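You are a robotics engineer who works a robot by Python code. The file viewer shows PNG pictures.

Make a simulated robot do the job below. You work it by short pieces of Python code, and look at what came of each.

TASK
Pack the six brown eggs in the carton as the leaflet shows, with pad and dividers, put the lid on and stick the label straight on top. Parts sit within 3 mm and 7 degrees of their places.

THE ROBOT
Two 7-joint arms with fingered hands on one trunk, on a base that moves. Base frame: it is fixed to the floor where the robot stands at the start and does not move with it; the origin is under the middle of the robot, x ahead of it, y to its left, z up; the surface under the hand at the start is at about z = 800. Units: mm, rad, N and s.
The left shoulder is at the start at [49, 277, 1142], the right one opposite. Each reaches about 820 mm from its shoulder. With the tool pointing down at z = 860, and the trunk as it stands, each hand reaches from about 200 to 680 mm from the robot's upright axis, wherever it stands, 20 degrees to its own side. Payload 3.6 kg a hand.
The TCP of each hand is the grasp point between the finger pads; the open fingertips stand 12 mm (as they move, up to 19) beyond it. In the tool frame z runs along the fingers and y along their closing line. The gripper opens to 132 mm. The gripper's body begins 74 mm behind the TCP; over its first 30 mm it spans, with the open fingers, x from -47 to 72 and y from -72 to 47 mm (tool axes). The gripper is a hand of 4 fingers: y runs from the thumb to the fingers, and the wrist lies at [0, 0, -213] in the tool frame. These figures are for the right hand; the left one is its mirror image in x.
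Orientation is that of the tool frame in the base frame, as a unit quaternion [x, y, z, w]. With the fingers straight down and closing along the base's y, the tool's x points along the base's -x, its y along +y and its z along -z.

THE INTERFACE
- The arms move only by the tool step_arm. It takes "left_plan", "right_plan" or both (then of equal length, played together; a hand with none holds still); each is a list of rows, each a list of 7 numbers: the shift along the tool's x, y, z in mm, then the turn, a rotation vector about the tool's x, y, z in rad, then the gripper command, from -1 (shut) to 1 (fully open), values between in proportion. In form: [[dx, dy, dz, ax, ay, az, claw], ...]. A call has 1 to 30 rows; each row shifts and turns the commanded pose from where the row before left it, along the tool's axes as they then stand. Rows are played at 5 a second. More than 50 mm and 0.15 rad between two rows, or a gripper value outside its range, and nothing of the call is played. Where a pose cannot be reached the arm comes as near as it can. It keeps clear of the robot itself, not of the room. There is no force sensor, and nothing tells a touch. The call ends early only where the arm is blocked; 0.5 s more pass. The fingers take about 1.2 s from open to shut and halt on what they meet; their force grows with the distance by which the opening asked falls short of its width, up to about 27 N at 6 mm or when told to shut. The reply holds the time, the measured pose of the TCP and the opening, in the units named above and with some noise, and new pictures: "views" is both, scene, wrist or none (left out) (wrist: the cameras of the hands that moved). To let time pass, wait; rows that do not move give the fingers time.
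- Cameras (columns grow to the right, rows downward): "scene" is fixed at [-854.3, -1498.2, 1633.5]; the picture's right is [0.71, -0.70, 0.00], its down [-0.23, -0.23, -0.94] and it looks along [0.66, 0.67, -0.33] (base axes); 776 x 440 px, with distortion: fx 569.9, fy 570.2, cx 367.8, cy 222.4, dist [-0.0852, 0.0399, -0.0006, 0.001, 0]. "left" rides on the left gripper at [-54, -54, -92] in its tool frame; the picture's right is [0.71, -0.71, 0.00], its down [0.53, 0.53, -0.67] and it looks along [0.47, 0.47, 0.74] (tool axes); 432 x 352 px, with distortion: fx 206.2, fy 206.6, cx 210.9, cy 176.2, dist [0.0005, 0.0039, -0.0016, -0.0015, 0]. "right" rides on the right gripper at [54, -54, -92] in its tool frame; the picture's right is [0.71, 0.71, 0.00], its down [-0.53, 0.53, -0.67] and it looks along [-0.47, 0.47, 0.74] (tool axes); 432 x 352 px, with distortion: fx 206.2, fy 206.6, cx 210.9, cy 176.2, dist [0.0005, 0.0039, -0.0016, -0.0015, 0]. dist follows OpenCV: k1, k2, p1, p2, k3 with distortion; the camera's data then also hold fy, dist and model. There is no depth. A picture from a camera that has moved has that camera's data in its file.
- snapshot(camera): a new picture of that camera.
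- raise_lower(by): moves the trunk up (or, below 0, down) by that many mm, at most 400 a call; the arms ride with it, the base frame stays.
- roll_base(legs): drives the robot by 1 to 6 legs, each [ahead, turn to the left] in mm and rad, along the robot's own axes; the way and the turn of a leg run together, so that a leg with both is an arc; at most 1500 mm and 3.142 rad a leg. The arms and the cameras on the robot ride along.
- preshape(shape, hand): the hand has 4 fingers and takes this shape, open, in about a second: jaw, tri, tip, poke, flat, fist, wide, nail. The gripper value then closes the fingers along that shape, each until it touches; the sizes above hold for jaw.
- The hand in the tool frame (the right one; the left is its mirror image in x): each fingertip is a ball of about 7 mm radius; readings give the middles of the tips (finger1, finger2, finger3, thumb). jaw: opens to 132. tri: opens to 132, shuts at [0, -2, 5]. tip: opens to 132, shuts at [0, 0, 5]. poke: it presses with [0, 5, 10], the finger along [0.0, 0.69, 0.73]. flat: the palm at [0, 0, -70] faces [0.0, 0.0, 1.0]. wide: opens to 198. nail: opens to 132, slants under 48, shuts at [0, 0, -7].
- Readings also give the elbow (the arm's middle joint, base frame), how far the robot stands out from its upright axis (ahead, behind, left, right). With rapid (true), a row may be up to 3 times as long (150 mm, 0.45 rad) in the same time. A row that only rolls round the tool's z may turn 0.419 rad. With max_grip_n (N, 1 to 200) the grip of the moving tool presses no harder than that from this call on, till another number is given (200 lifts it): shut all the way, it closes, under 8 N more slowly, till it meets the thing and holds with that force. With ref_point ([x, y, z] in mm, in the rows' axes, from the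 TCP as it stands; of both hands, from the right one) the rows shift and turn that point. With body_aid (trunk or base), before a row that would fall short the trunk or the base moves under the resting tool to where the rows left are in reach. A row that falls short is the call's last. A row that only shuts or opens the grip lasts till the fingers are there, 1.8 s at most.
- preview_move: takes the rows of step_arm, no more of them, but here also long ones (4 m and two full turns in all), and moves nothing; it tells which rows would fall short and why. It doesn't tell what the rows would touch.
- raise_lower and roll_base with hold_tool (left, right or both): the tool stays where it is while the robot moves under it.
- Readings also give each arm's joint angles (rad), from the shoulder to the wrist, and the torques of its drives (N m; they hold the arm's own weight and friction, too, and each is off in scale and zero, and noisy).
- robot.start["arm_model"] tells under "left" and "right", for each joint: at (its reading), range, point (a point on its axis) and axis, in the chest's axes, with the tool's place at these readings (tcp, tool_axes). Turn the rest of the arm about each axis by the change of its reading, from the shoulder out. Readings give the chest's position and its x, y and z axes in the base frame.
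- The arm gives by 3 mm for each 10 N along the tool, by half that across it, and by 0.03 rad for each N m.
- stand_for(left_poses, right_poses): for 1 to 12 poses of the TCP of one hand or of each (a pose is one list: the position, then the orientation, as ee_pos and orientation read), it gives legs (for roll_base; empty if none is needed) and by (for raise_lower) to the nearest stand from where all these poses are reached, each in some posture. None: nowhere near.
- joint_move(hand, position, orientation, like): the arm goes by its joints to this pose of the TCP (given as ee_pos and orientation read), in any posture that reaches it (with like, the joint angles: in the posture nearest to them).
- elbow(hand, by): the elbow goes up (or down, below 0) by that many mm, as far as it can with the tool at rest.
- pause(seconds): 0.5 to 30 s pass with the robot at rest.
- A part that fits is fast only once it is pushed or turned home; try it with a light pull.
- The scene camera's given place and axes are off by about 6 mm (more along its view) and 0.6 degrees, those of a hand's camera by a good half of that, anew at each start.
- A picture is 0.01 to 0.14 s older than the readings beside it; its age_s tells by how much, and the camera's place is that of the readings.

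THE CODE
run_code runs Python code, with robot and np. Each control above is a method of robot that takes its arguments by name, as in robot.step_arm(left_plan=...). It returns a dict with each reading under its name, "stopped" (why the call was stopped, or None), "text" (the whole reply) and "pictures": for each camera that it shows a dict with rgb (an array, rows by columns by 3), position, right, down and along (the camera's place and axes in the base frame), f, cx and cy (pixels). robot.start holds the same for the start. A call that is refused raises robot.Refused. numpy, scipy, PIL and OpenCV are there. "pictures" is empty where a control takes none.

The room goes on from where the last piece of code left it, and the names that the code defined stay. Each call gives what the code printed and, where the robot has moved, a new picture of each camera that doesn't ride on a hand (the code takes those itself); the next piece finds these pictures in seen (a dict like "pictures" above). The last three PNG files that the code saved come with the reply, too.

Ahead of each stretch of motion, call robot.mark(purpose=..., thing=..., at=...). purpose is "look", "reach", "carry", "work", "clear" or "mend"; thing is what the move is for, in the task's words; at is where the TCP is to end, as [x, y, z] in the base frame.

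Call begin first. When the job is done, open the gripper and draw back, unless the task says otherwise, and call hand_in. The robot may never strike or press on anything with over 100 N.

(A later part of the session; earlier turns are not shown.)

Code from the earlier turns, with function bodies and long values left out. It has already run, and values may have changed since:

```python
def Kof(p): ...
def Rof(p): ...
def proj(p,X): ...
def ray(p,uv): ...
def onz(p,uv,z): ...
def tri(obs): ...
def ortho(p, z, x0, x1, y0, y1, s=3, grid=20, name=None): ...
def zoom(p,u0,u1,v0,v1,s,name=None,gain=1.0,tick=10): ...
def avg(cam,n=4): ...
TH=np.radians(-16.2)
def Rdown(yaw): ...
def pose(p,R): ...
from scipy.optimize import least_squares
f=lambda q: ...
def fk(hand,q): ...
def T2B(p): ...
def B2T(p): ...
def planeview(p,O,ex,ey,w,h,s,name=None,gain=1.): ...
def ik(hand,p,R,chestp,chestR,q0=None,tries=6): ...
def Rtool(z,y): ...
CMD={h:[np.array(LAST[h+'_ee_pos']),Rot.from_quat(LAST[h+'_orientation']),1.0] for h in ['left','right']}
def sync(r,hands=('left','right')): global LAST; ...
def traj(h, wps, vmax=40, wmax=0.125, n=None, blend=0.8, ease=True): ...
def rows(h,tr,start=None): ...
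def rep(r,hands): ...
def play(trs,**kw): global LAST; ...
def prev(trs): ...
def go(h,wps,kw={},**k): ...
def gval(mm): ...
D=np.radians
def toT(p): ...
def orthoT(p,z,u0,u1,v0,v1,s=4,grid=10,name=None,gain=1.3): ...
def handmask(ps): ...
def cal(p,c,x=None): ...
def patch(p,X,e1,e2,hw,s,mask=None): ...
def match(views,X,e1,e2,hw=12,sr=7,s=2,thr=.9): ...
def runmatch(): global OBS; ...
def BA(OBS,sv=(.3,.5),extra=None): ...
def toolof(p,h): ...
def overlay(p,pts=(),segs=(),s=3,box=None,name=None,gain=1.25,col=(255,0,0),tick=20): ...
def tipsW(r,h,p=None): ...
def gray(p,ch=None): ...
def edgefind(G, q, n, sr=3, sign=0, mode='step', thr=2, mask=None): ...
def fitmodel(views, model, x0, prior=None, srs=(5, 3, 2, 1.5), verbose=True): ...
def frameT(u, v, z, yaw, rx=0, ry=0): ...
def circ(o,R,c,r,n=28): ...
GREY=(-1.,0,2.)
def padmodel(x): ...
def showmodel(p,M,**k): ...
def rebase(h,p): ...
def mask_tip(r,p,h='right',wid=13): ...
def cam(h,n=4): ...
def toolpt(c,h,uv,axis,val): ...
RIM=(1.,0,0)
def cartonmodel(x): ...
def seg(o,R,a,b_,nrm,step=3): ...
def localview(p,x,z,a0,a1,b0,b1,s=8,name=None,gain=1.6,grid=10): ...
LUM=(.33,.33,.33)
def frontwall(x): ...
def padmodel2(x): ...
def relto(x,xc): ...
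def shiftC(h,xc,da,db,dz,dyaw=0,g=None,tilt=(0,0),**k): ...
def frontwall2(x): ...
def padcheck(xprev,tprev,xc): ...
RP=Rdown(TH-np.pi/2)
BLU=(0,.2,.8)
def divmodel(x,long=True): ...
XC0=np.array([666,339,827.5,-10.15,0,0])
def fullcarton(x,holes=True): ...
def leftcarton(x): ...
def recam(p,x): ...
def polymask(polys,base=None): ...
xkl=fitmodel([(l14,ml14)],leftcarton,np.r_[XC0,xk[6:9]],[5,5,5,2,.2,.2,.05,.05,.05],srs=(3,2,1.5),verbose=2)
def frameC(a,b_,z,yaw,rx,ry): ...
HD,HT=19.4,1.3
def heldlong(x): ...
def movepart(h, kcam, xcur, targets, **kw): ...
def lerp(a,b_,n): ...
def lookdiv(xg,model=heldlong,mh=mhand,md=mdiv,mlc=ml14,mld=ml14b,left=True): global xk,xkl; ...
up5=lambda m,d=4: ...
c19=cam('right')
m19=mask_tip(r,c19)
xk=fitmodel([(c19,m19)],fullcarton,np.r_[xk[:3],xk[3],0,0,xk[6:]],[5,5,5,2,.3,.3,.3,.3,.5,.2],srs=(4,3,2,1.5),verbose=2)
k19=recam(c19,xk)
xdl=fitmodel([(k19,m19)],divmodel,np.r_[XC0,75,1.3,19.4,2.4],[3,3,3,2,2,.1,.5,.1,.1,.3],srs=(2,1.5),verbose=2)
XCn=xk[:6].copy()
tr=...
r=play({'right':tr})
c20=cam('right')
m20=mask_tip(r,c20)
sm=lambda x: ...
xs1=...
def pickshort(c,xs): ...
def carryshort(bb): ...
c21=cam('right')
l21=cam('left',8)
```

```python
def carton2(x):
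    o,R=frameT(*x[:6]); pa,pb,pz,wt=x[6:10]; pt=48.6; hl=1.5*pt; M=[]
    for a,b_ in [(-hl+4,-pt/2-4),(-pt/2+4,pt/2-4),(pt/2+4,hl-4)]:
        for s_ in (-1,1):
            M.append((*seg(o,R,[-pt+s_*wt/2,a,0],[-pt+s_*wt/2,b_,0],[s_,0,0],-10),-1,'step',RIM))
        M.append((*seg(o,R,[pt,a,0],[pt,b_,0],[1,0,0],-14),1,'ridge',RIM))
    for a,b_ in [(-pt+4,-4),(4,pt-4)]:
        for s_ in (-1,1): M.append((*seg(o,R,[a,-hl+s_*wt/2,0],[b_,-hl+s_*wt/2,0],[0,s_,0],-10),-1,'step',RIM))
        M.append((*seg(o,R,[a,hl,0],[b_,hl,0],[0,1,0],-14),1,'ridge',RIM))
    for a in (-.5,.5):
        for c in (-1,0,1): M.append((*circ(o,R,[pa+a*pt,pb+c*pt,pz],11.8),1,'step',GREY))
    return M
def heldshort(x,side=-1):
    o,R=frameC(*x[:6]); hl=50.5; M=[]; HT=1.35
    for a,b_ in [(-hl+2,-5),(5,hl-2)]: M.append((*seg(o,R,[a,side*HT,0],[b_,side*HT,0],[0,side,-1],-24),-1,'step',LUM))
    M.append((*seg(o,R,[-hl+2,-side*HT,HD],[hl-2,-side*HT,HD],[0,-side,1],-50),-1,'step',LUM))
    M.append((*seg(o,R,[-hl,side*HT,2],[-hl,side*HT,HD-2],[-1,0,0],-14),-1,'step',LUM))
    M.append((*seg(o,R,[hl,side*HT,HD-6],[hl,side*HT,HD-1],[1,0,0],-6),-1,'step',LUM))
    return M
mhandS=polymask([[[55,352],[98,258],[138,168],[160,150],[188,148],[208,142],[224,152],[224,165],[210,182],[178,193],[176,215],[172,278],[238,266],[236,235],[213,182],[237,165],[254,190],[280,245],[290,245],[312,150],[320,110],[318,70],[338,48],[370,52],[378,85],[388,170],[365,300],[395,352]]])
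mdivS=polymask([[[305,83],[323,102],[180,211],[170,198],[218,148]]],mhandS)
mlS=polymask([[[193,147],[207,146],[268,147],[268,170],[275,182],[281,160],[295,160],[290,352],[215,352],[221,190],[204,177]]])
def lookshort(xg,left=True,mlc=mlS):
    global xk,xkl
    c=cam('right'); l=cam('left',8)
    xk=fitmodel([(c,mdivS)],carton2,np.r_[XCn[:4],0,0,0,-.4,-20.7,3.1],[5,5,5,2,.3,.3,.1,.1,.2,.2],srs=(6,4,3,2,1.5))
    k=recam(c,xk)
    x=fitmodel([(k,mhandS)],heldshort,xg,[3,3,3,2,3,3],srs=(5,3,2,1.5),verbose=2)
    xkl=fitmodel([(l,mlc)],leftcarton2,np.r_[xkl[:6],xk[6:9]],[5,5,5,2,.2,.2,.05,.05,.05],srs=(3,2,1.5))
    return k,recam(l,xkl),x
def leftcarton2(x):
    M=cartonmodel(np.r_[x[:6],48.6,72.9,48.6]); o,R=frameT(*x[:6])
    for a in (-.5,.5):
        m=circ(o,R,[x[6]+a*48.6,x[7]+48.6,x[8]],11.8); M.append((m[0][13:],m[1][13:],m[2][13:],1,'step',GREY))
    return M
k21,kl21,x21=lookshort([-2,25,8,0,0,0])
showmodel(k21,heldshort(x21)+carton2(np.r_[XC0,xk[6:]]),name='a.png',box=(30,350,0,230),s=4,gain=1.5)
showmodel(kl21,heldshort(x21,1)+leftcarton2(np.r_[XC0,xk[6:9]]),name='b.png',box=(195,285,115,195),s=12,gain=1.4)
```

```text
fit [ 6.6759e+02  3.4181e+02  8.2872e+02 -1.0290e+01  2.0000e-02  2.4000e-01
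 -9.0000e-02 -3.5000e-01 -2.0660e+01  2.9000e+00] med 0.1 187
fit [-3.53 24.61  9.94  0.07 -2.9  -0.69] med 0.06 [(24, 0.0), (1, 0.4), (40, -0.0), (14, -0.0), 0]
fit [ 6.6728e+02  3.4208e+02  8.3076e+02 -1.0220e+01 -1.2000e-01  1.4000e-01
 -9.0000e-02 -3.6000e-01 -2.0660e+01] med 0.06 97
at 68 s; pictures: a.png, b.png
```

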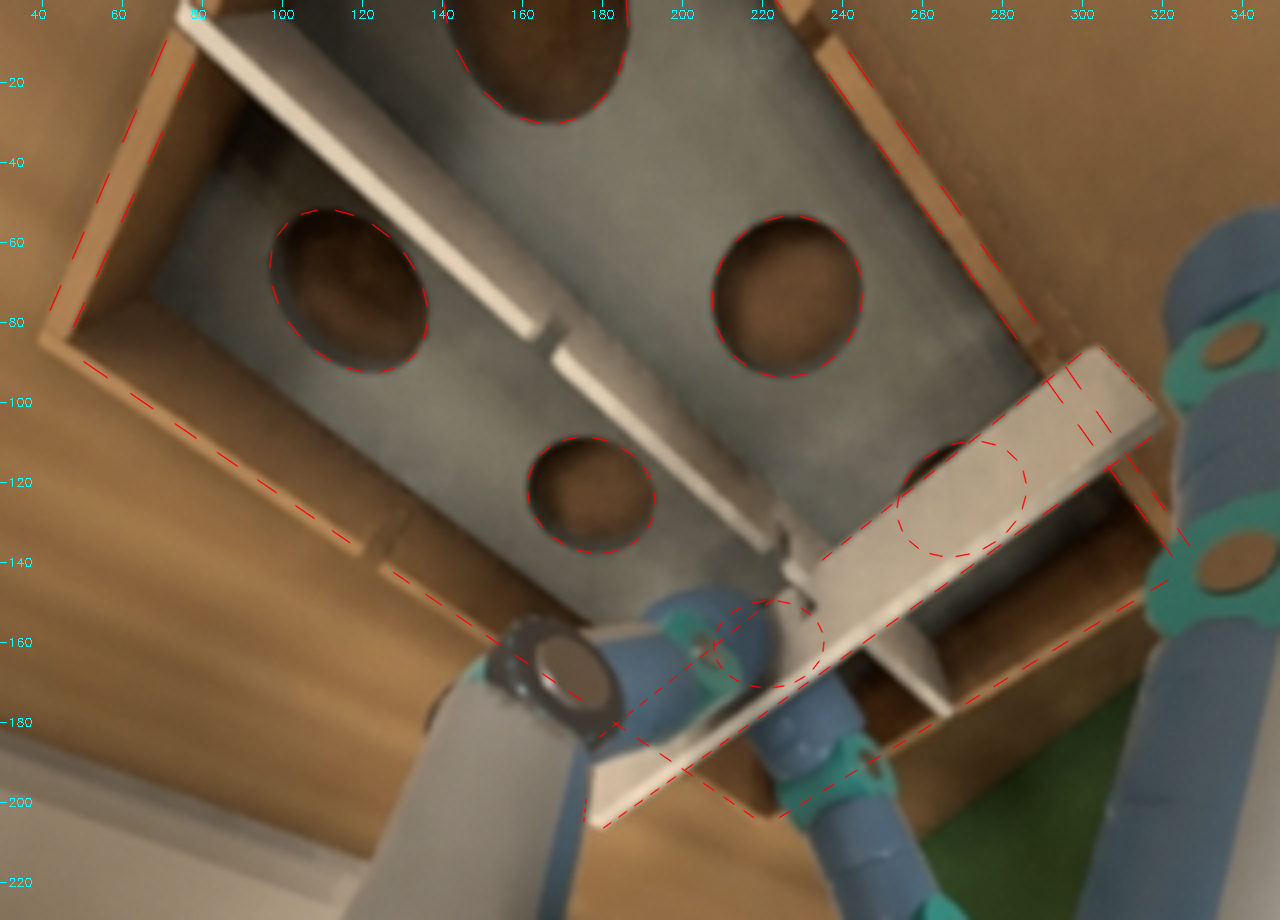

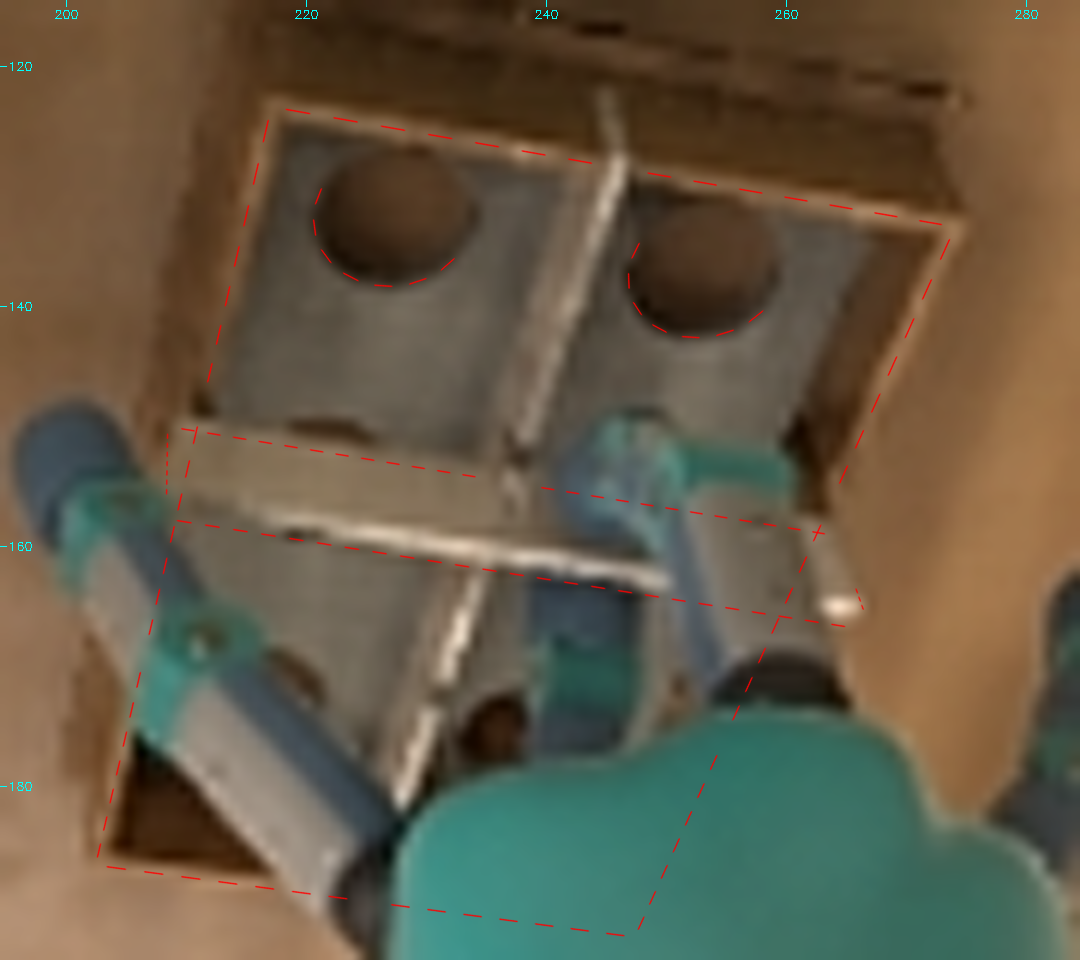

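```python
def fitmulti(views,x0,prior,srs=(3,2,1.5),verbose=1):
    x=np.array(x0,float)
    for sr in srs:
        T=[]
        for vi,(p,m,model) in enumerate(views):
            Gs={}
            for j,(Pt,Tn,Nn,sg,md,ch) in enumerate(model(x)):
                if ch not in Gs: Gs[ch]=gray(p,ch)
                q=proj(p,Pt); tq=proj(p,Pt+.1*Tn)-q; n=np.c_[-tq[:,1],tq[:,0]]; n/=np.linalg.norm(n,axis=1)[:,None]+1e-12
                n*=np.sign(np.sum(n*(proj(p,Pt+.1*Nn)-q),1)+1e-12)[:,None]
                off,ok=edgefind(Gs[ch],q,n,sr,sg,md,mask=m)
                T.append((vi,j,q+off[:,None]*n,n,ok))
        def f(x,raw=False):
            Ms=[v[2](x) for v in views]; e=[np.sum((proj(views[vi][0],Ms[vi][j][0])-q)*n,1)[ok] for vi,j,q,n,ok in T]
            if raw: return e
            e=np.concatenate(e)/.3; e=e/(1+(e/1.5)**2)**.4
            return np.r_[e,(x-x0)/np.array(prior)]
        s=least_squares(f,x,x_scale='jac'); x=s.x
    if verbose:
        e=f(x,True); sd=np.sqrt(np.diag(np.linalg.inv(s.jac.T@s.jac)))
        print('fit',x.round(2),'sd',sd.round(2),[(len(k),float(np.median(k).round(1))) if len(k) else 0 for k in e])
    return x
np.set_printoptions(suppress=True,linewidth=170)
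def heldshortR(x):
    M=heldshort(x)[:4]; o,R=frameC(*x[:6])
    M.append((*seg(o,R,[50.5,-.6,HD],[50.5,.6,HD],[1,0,0],-10),-1,'step',LUM))
    M.append((*seg(o,R,[2.1,-1.35,1],[1.8,-1.35,4],[1,0,0],-2),1,'step',LUM))
    return M[:5]
def heldshortL(x):
    o,R=frameC(*x[:6]); M=[]
    M.append((*seg(o,R,[-46,1.35,0],[-33,1.35,0],[0,1,-1],-8),-1,'step',LUM))
    M.append((*seg(o,R,[-16,1.35,0],[-7,1.35,0],[0,1,-1],-8),-1,'step',LUM))
    M.append((*seg(o,R,[-36,0,HD],[19,0,HD],[0,1,0],-30),1,'ridge',LUM))
    M.append((*seg(o,R,[45,0,HD],[48,0,HD],[0,1,0],-4),1,'ridge',LUM))
    M.append((*seg(o,R,[-50.5,1.35,2],[-50.5,1.35,9],[-1,0,0],-6),-1,'step',BLU))
    return M
mhandS2=mhandS.copy(); mhandS2[196:215,175:190]=0
x21=fitmulti([(k21,mhandS2,heldshortR),(kl21,None,heldshortL)],x21,[3,3,3,2,3,3])
showmodel(k21,heldshortR(x21),name='a.png',box=(160,340,70,220),s=7,gain=1.5)
showmodel(kl21,heldshortL(x21),name='b.png',box=(195,285,135,180),s=14,gain=1.4)
```

```text
fit [-3.62 25.34  8.6  -0.02 -3.54 -0.84] sd [0.03 0.06 0.06 0.09 0.19 0.11] [(24, -0.0), (2, 0.4), (40, -0.0), (14, -0.0), (10, 0.0), (8, -0.1), (8, -0.3), (30, 0.1), (4, -0.0), (6, 0.4)]
at 68 s; pictures: a.png, b.png
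```

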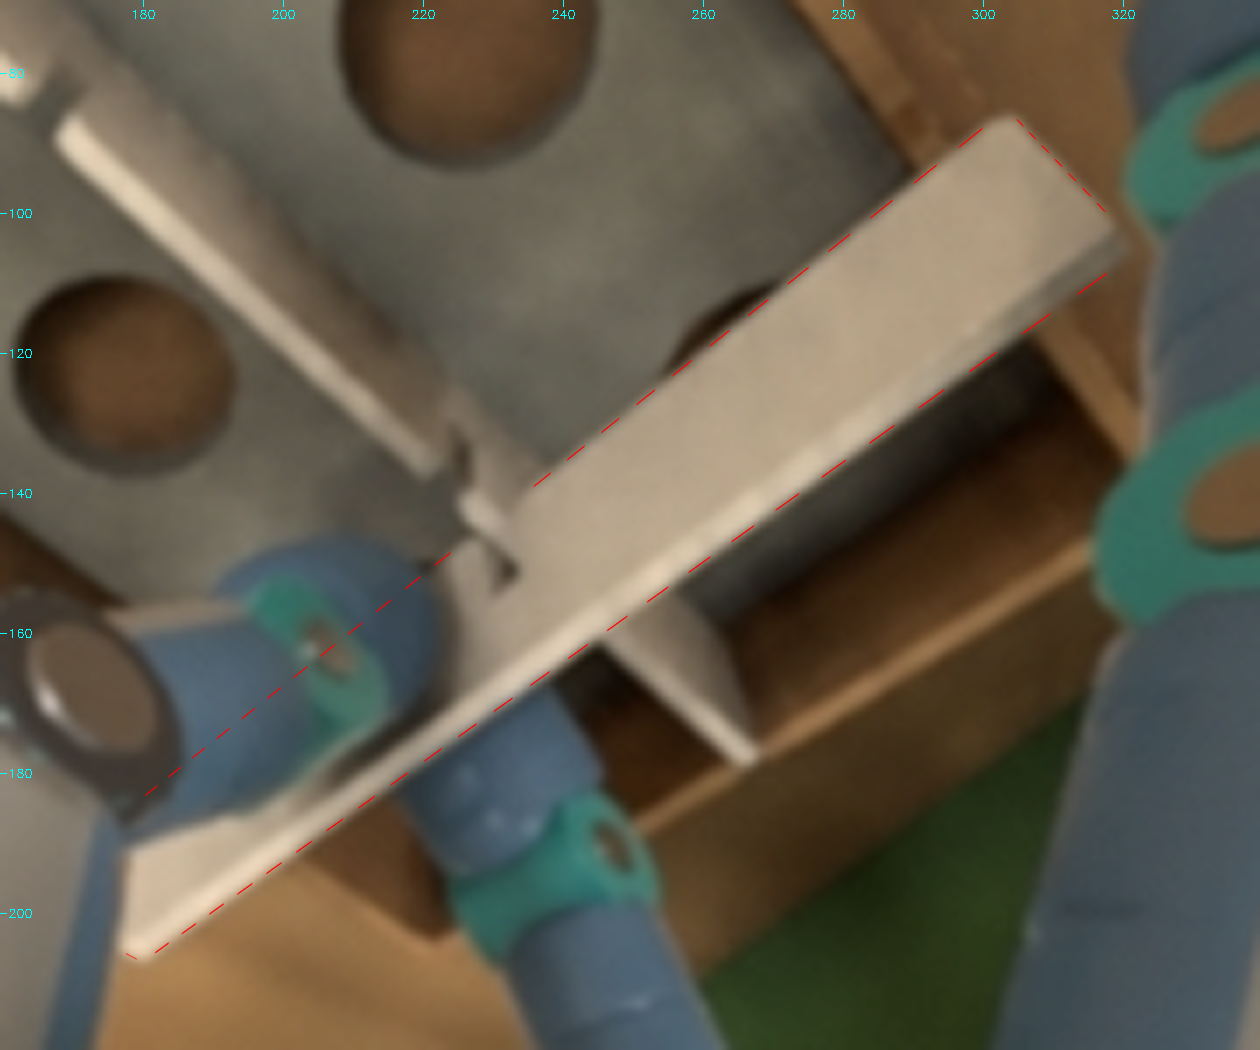

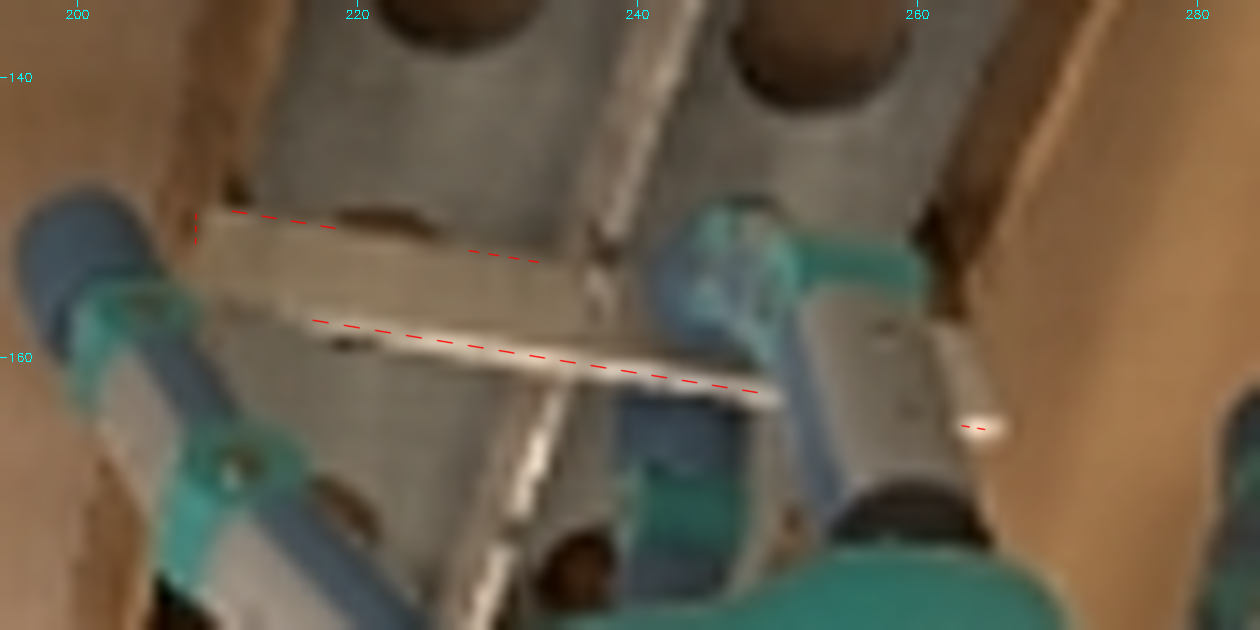

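```python
r=movepart('right',k21,x21,lerp(x21,[0.2,24.3,2.6,0,0,-.3],3)); print(r['right_fingertips'])
def lookshort(xg,mlc=mlS):
    global xk,xkl
    c=cam('right'); l=cam('left',8)
    xk=fitmodel([(c,mdivS)],carton2,np.r_[xk[:4],0,0,0,-.4,-20.7,3.0],[5,5,5,2,.3,.3,.1,.1,.2,.2],srs=(6,4,3,2,1.5))
    k=recam(c,xk)
    xkl=fitmodel([(l,mlc)],leftcarton2,np.r_[xkl[:6],xk[6:9]],[5,5,5,2,.2,.2,.05,.05,.05],srs=(3,2,1.5))
    kl=recam(l,xkl)
    x=fitmulti([(k,mhandS2,heldshortR)],xg,[3,3,1,2,3,3],srs=(5,3,2))
    x=fitmulti([(k,mhandS2,heldshortR),(kl,None,heldshortL)],x,[3,3,3,2,3,3],srs=(2,1.5))
    showmodel(k,heldshortR(x)+carton2(np.r_[XC0,xk[6:]]),name='a.png',box=(30,350,0,230),s=4,gain=1.5)
    showmodel(kl,heldshortL(x),name='b.png',box=(195,285,115,195),s=12,gain=1.4)
    return k,kl,x
k22,kl22,x22=lookshort([0,24.3,2.6,0,0,-.3],up5(mlS,4))
```

```text
right t 69.5 T [683.9 363.6 846.7] err [-2.5  3.7 -1. ] rot [-0.2 -0.1  0.3] gap 0.0 q [1.44, 0.264, -1.246, 1.072, 1.428, -1.456, -0.316] elbow [ 521.  107. 1082.]
[[75.2, 0.2, 3.7], [-0.3, 6.3, 5.0], [-76.5, -0.1, 4.6], [0.0, -4.2, 5.4]]
fit [667.45 341.78 827.47 -10.35  -0.05   0.32  -0.1   -0.31 -20.53   2.93] med 0.08 178
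fit [667.23 342.03 830.59 -10.27  -0.21   0.21  -0.1   -0.31 -20.54] med 0.07 89
fit [-0.25 24.06  2.78  0.28 -0.07 -0.14] sd [0.04 0.14 0.25 0.3  0.3  0.39] [(24, -0.0), (2, 0.9), (39, -0.0), (14, 0.0), (10, -0.0)]
fit [-0.24 24.11  2.66  0.07 -0.18 -0.4 ] sd [0.03 0.06 0.06 0.1  0.19 0.11] [(24, -0.0), (1, 0.4), (39, -0.0), (14, -0.0), (10, 0.0), (8, -0.1), (8, 0.1), (30, 0.1), (4, 0.0), (6, 0.1)]
at 69 s; pictures: scene, a.png, b.png
```

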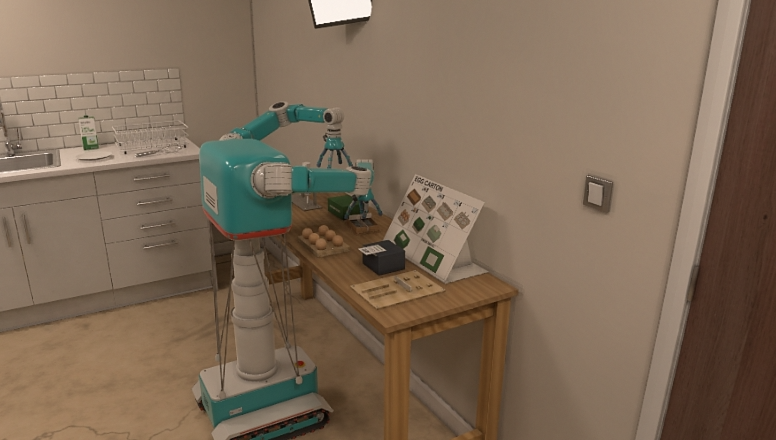

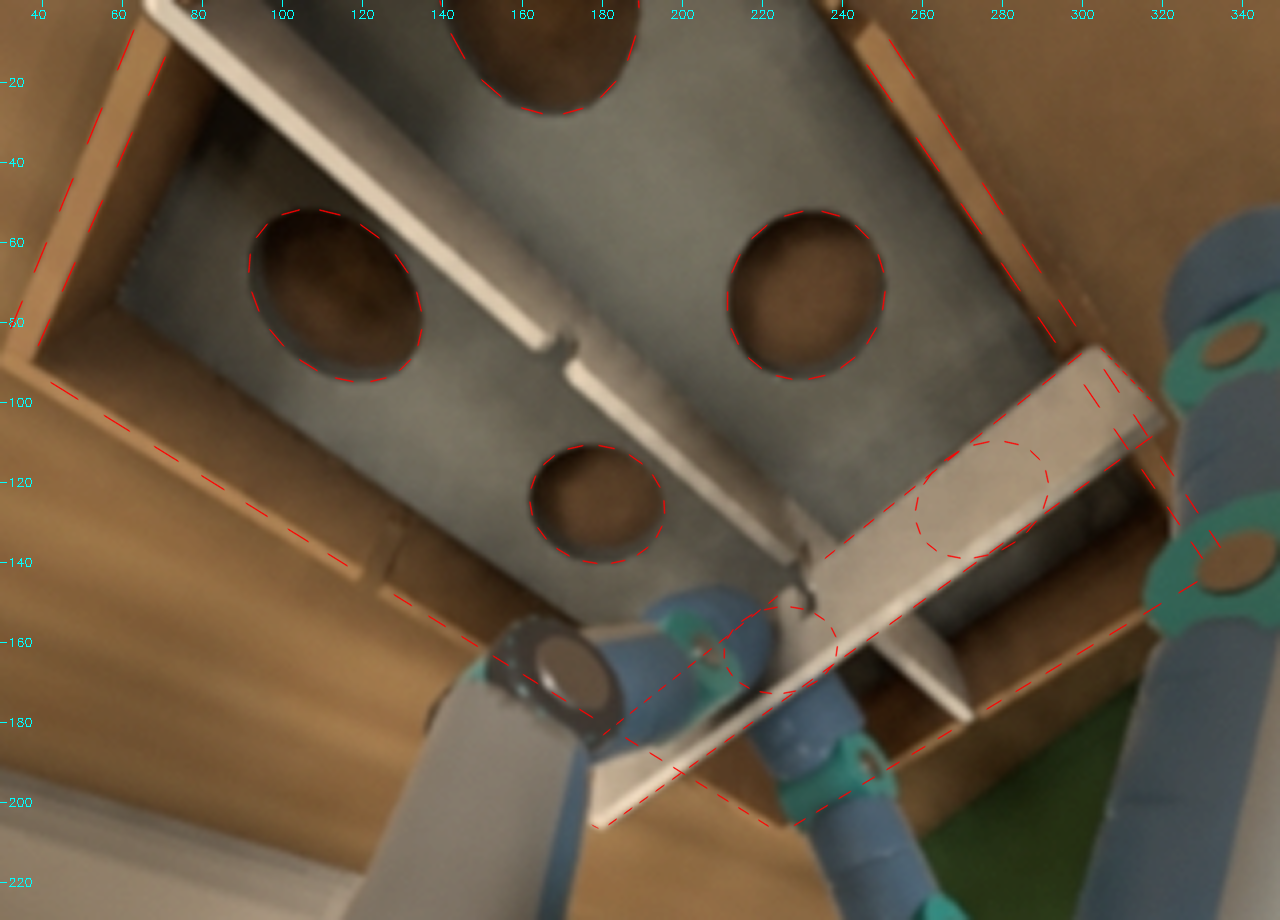

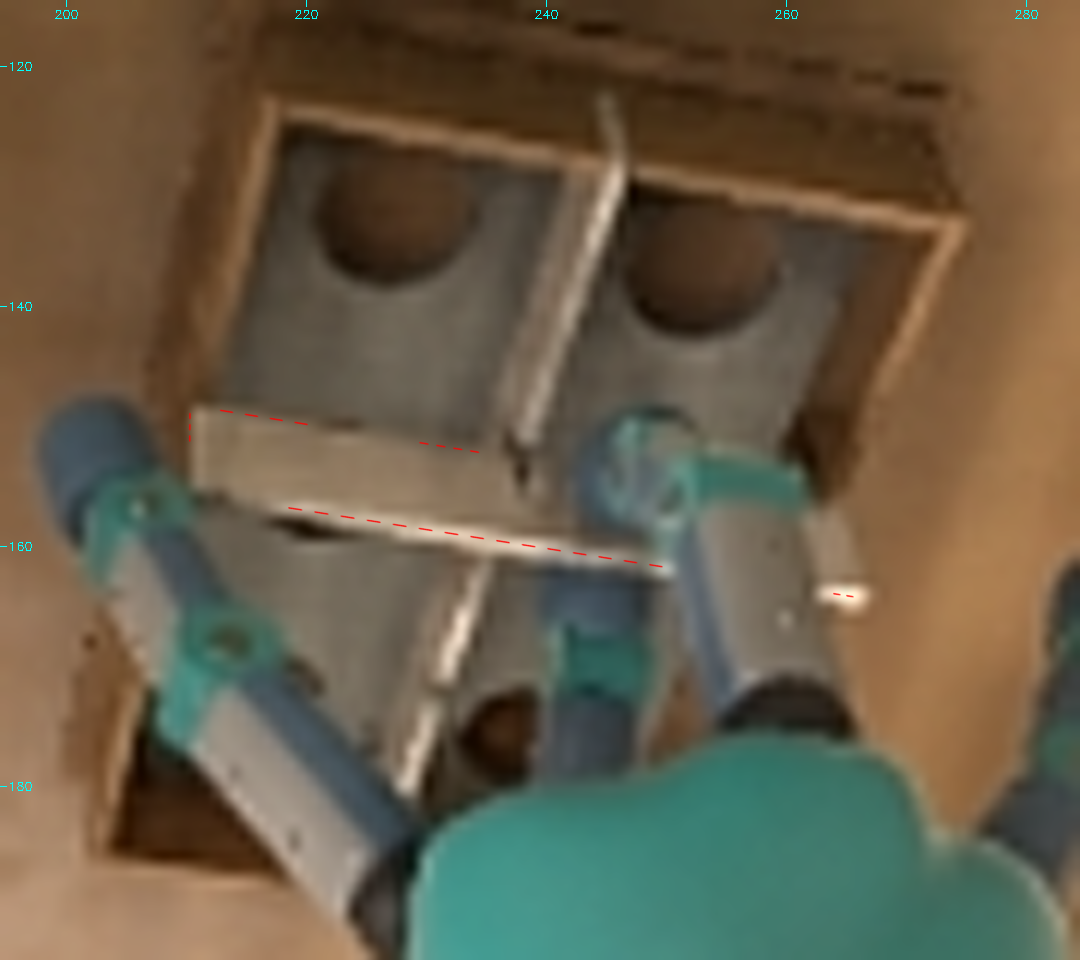

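```python
r=movepart('right',k22,x22,[[.1,24.3,.5,0,0,-.3],[.1,24.3,-1.5,0,0,-.3],[.1,24.3,-4.5,0,0,-.2],[.1,24.3,-8,0,0,0]]); print(r['right_fingertips'])
k23,kl23,x23=lookshort([0,24.3,-8,0,0,0],up5(mlS,6))
```

```text
right t 70.6 T [686.1 363.2 835.5] err [-0.7  3.2 -1.5] rot [-0.2  0.1  0.3] gap 0.0 q [1.426, 0.248, -1.25, 1.037, 1.426, -1.443, -0.34] elbow [ 522.  117. 1076.]
[[75.2, 0.2, 3.7], [-0.3, 6.3, 5.0], [-76.5, -0.1, 4.6], [0.0, -4.2, 5.4]]
fit [668.23 341.86 827.35 -10.3    0.02   0.39  -0.09  -0.27 -20.44   2.88] med 0.12 182
fit [667.4  341.97 830.56 -10.25  -0.18   0.19  -0.08  -0.26 -20.44] med 0.06 81
fit [ 1.46 24.68 -7.66 -0.08 -0.9  -0.24] sd [0.05 0.18 0.35 0.43 0.39 0.55] [(24, -0.0), (2, 1.0), (39, -0.0), (11, -0.0), (10, -0.0)]
fit [ 1.43 24.5  -7.33  0.26 -0.69  0.22] sd [0.04 0.06 0.06 0.1  0.19 0.11] [(24, 0.0), (1, 0.6), (40, 0.0), (11, -0.0), (10, 0.0), (8, 0.3), (8, 0.9), (30, -0.0), (4, 0.0), (6, 0.2)]
at 71 s; pictures: scene, a.png, b.png
```

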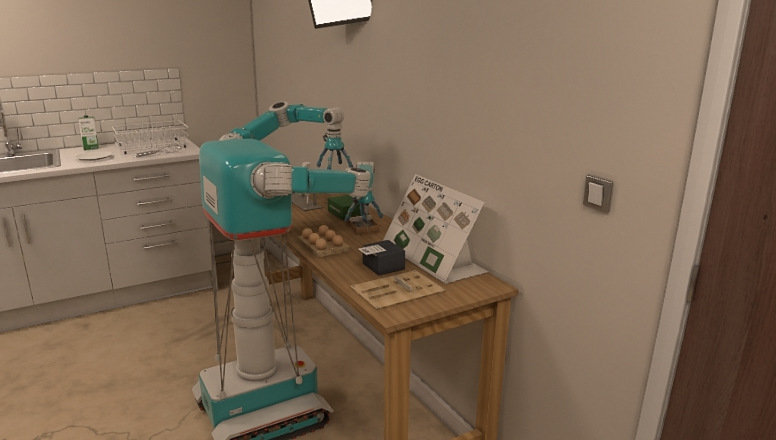

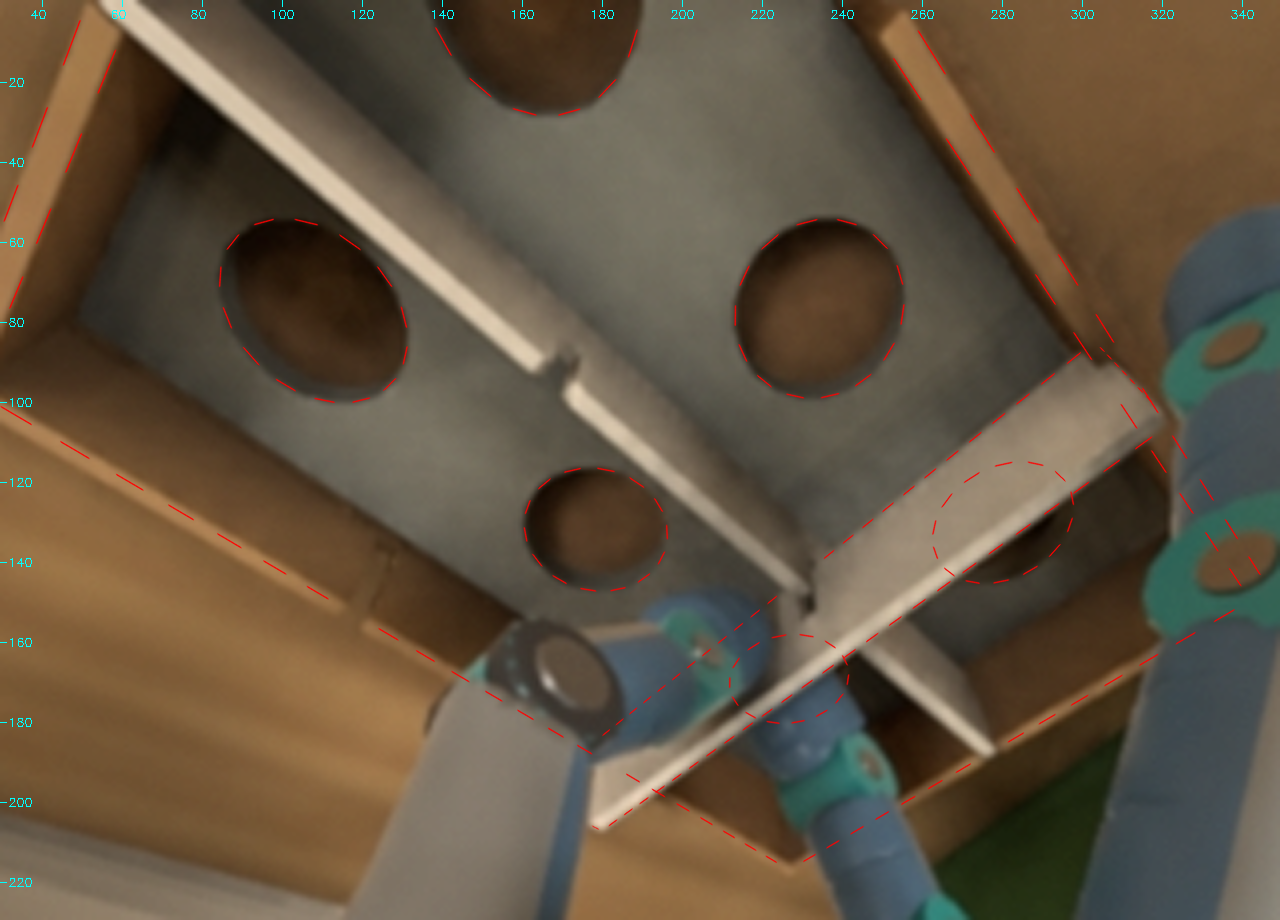

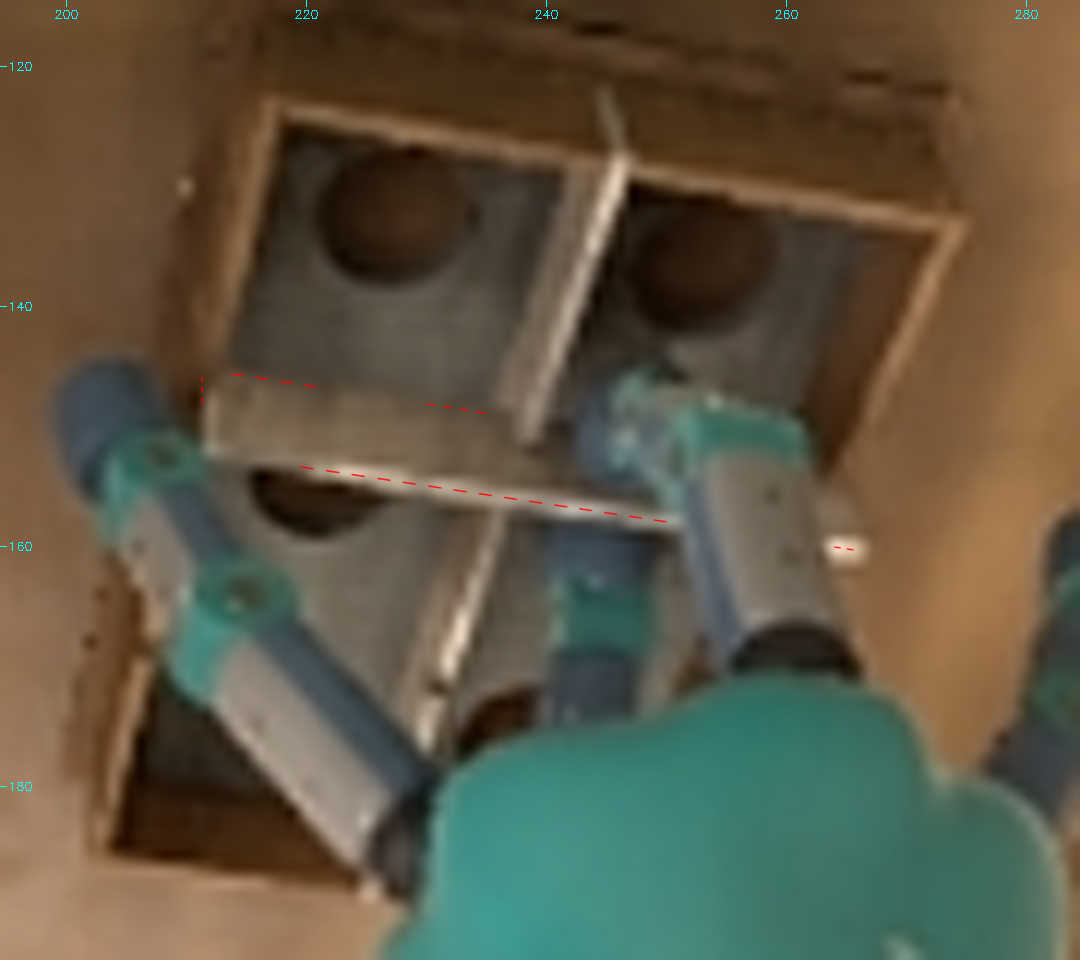

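```python
xc=np.array([1.45,24.5,-7.5,0,-.5,0])
r=movepart('right',k23,xc,[[-.4,24.3,-8,0,0,0],[-.5,24.3,-11,0,0,0],[-.5,24.3,-15,0,0,0],[-.5,24.3,-19,0,0,0],[-.5,24.3,-22,0,0,0]]); print(r['right_fingertips'])
k24,kl24,x24=lookshort([0,24.3,-19.5,0,0,0],up5(mlS,10))
```

```text
right t 71.8 T [683.6 363.5 822.9] err [-1.2  3.4  0.5] rot [-0.3 -0.1  0.4] gap 0.0 q [1.4, 0.248, -1.255, 1.047, 1.407, -1.419, -0.335] elbow [ 519.  112. 1070.]
[[75.2, 0.2, 3.7], [-0.3, 6.3, 5.0], [-76.5, -0.1, 4.6], [0.4, -3.9, 4.2]]
fit [666.9  342.05 827.13 -10.11   0.08   0.29  -0.08  -0.26 -20.5    2.89] med 0.11 176
fit [667.25 341.78 830.51 -10.2   -0.2    0.21  -0.07  -0.26 -20.5 ] med 0.07 68
fit [ -0.62  24.15 -19.1    0.46   0.9    0.36] sd [0.06 0.19 0.36 0.42 0.39 0.53] [(23, 0.0), 0, (40, -0.0), (14, -0.0), (10, -0.0)]
fit [ -0.57  24.29 -19.4    0.08   0.59  -0.12] sd [0.04 0.06 0.06 0.1  0.19 0.11] [(23, 0.0), 0, (40, -0.0), (13, -0.0), (10, 0.0), (8, -0.1), (8, 0.3), (30, -0.0), (4, -0.0), (6, -0.6)]
at 72 s; pictures: scene, a.png, b.png
```

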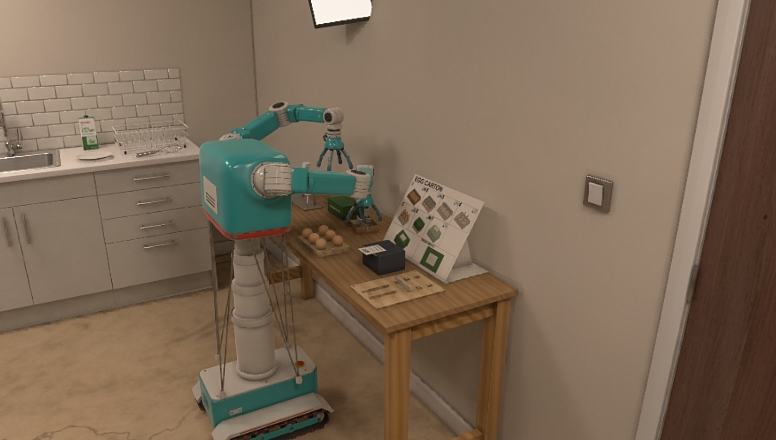

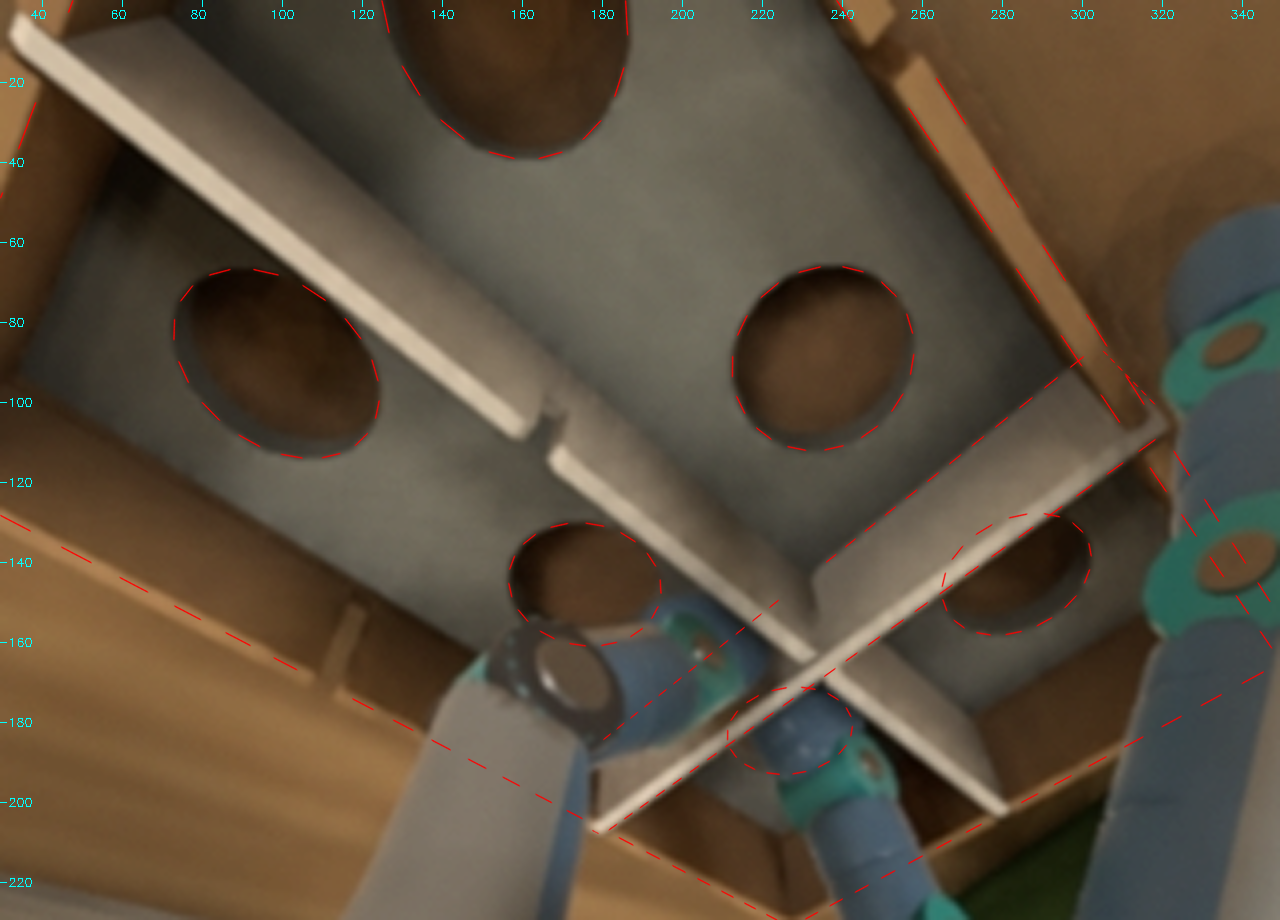

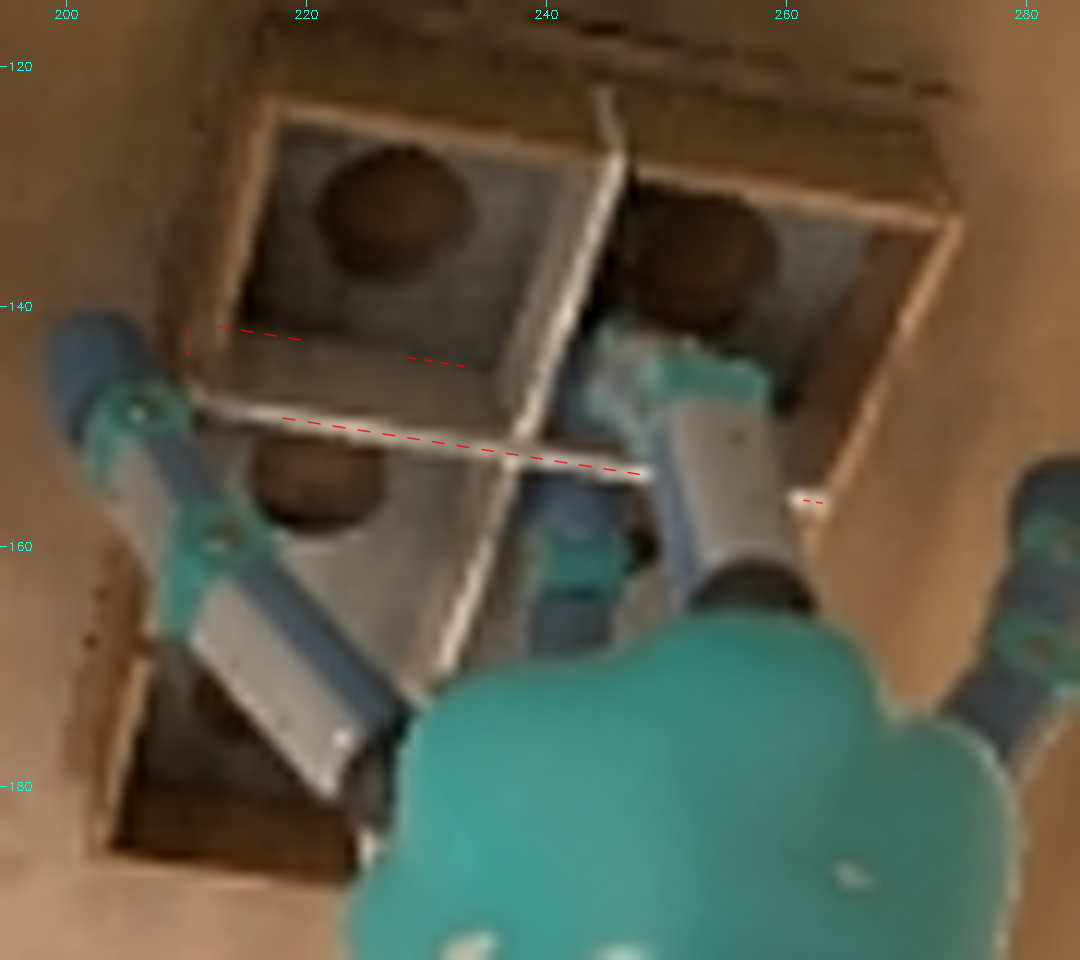

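```python
robot.mark(purpose='clear',thing='short divider',at=[float(x) for x in CMD['right'][0]+[0,0,45]])
r=go('right',[(CMD['right'][0]+[0,0,1.5],None,gval(20))],n=1)
XCn=xk[:6].copy()
CMD['right'][0]=CMD['right'][0]+T2B([-1.2,2.5,0])
robot.mark(purpose='reach',thing='second short divider',at=[float(x) for x in T2B([507.5,-255,821])])
tr=traj('right',[(CMD['right'][0]+[0,0,35],None,None,18),(T2B([650,300,912]),None,None),(T2B([575,110,920]),Rdown(TH-D(60)),None),(T2B([509,-240,917]),RP,None),(T2B([507.5,-255,846]),RP,None,25)],vmax=42,blend=1.)
r=play({'right':tr}); print(r['right_fingertips'])
c25=cam('right'); m25=mask_tip(r,c25)
xs2=fitmodel([(c25,m25)],sm,[507.5,-242,823.6,0,0,0,50.5,1.35,19.4,1.7],[3,3,1.5,3,.01,.01,.2,.2,.05,.5],srs=(4,3,2,1.5),verbose=2)
showmodel(c25,sm(xs2),name='a.png'); print(B2T(toolof(c25['raw'],'right')[0]))
l25=cam('left',8); zoom(l25,185,295,105,215,10,'b.png',1.5,10)
```

```text
right t 72.5 T [683.1 361.7 821.9] err [-1.7  1.7 -2. ] rot [-0.3  0.1  0.3] gap 3.3 q [1.4, 0.25, -1.257, 1.051, 1.408, -1.419, -0.333] elbow [ 519.  110. 1070.]
right t 78.0 T [ 510.9 -254.2  846.9] err [3.4 0.8 0.9] rot [0.  0.  0.5] gap 19.5 q [0.696, 1.801, -1.143, 1.632, 1.819, -1.073, -0.009] elbow [ 253. -229. 1191.]
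[[89.6, 0.5, -4.3], [0.3, 17.7, 5.0], [-95.1, 0.1, -7.6], [0.0, -16.3, 4.4]]
fit [ 507.09 -242.58  824.87    0.19   -0.     -0.     50.64    1.31   19.39    1.7 ] med 0.09 [(8, -0.1), (12, 0.1), (14, -0.0), (14, -0.0), (6, -0.0), (6, -0.0), (24, 0.4), 0, (8, 0.0)]
[ 508.67402515 -257.11110619  847.6990755 ]
at 78 s; pictures: scene, a.png, b.png
```

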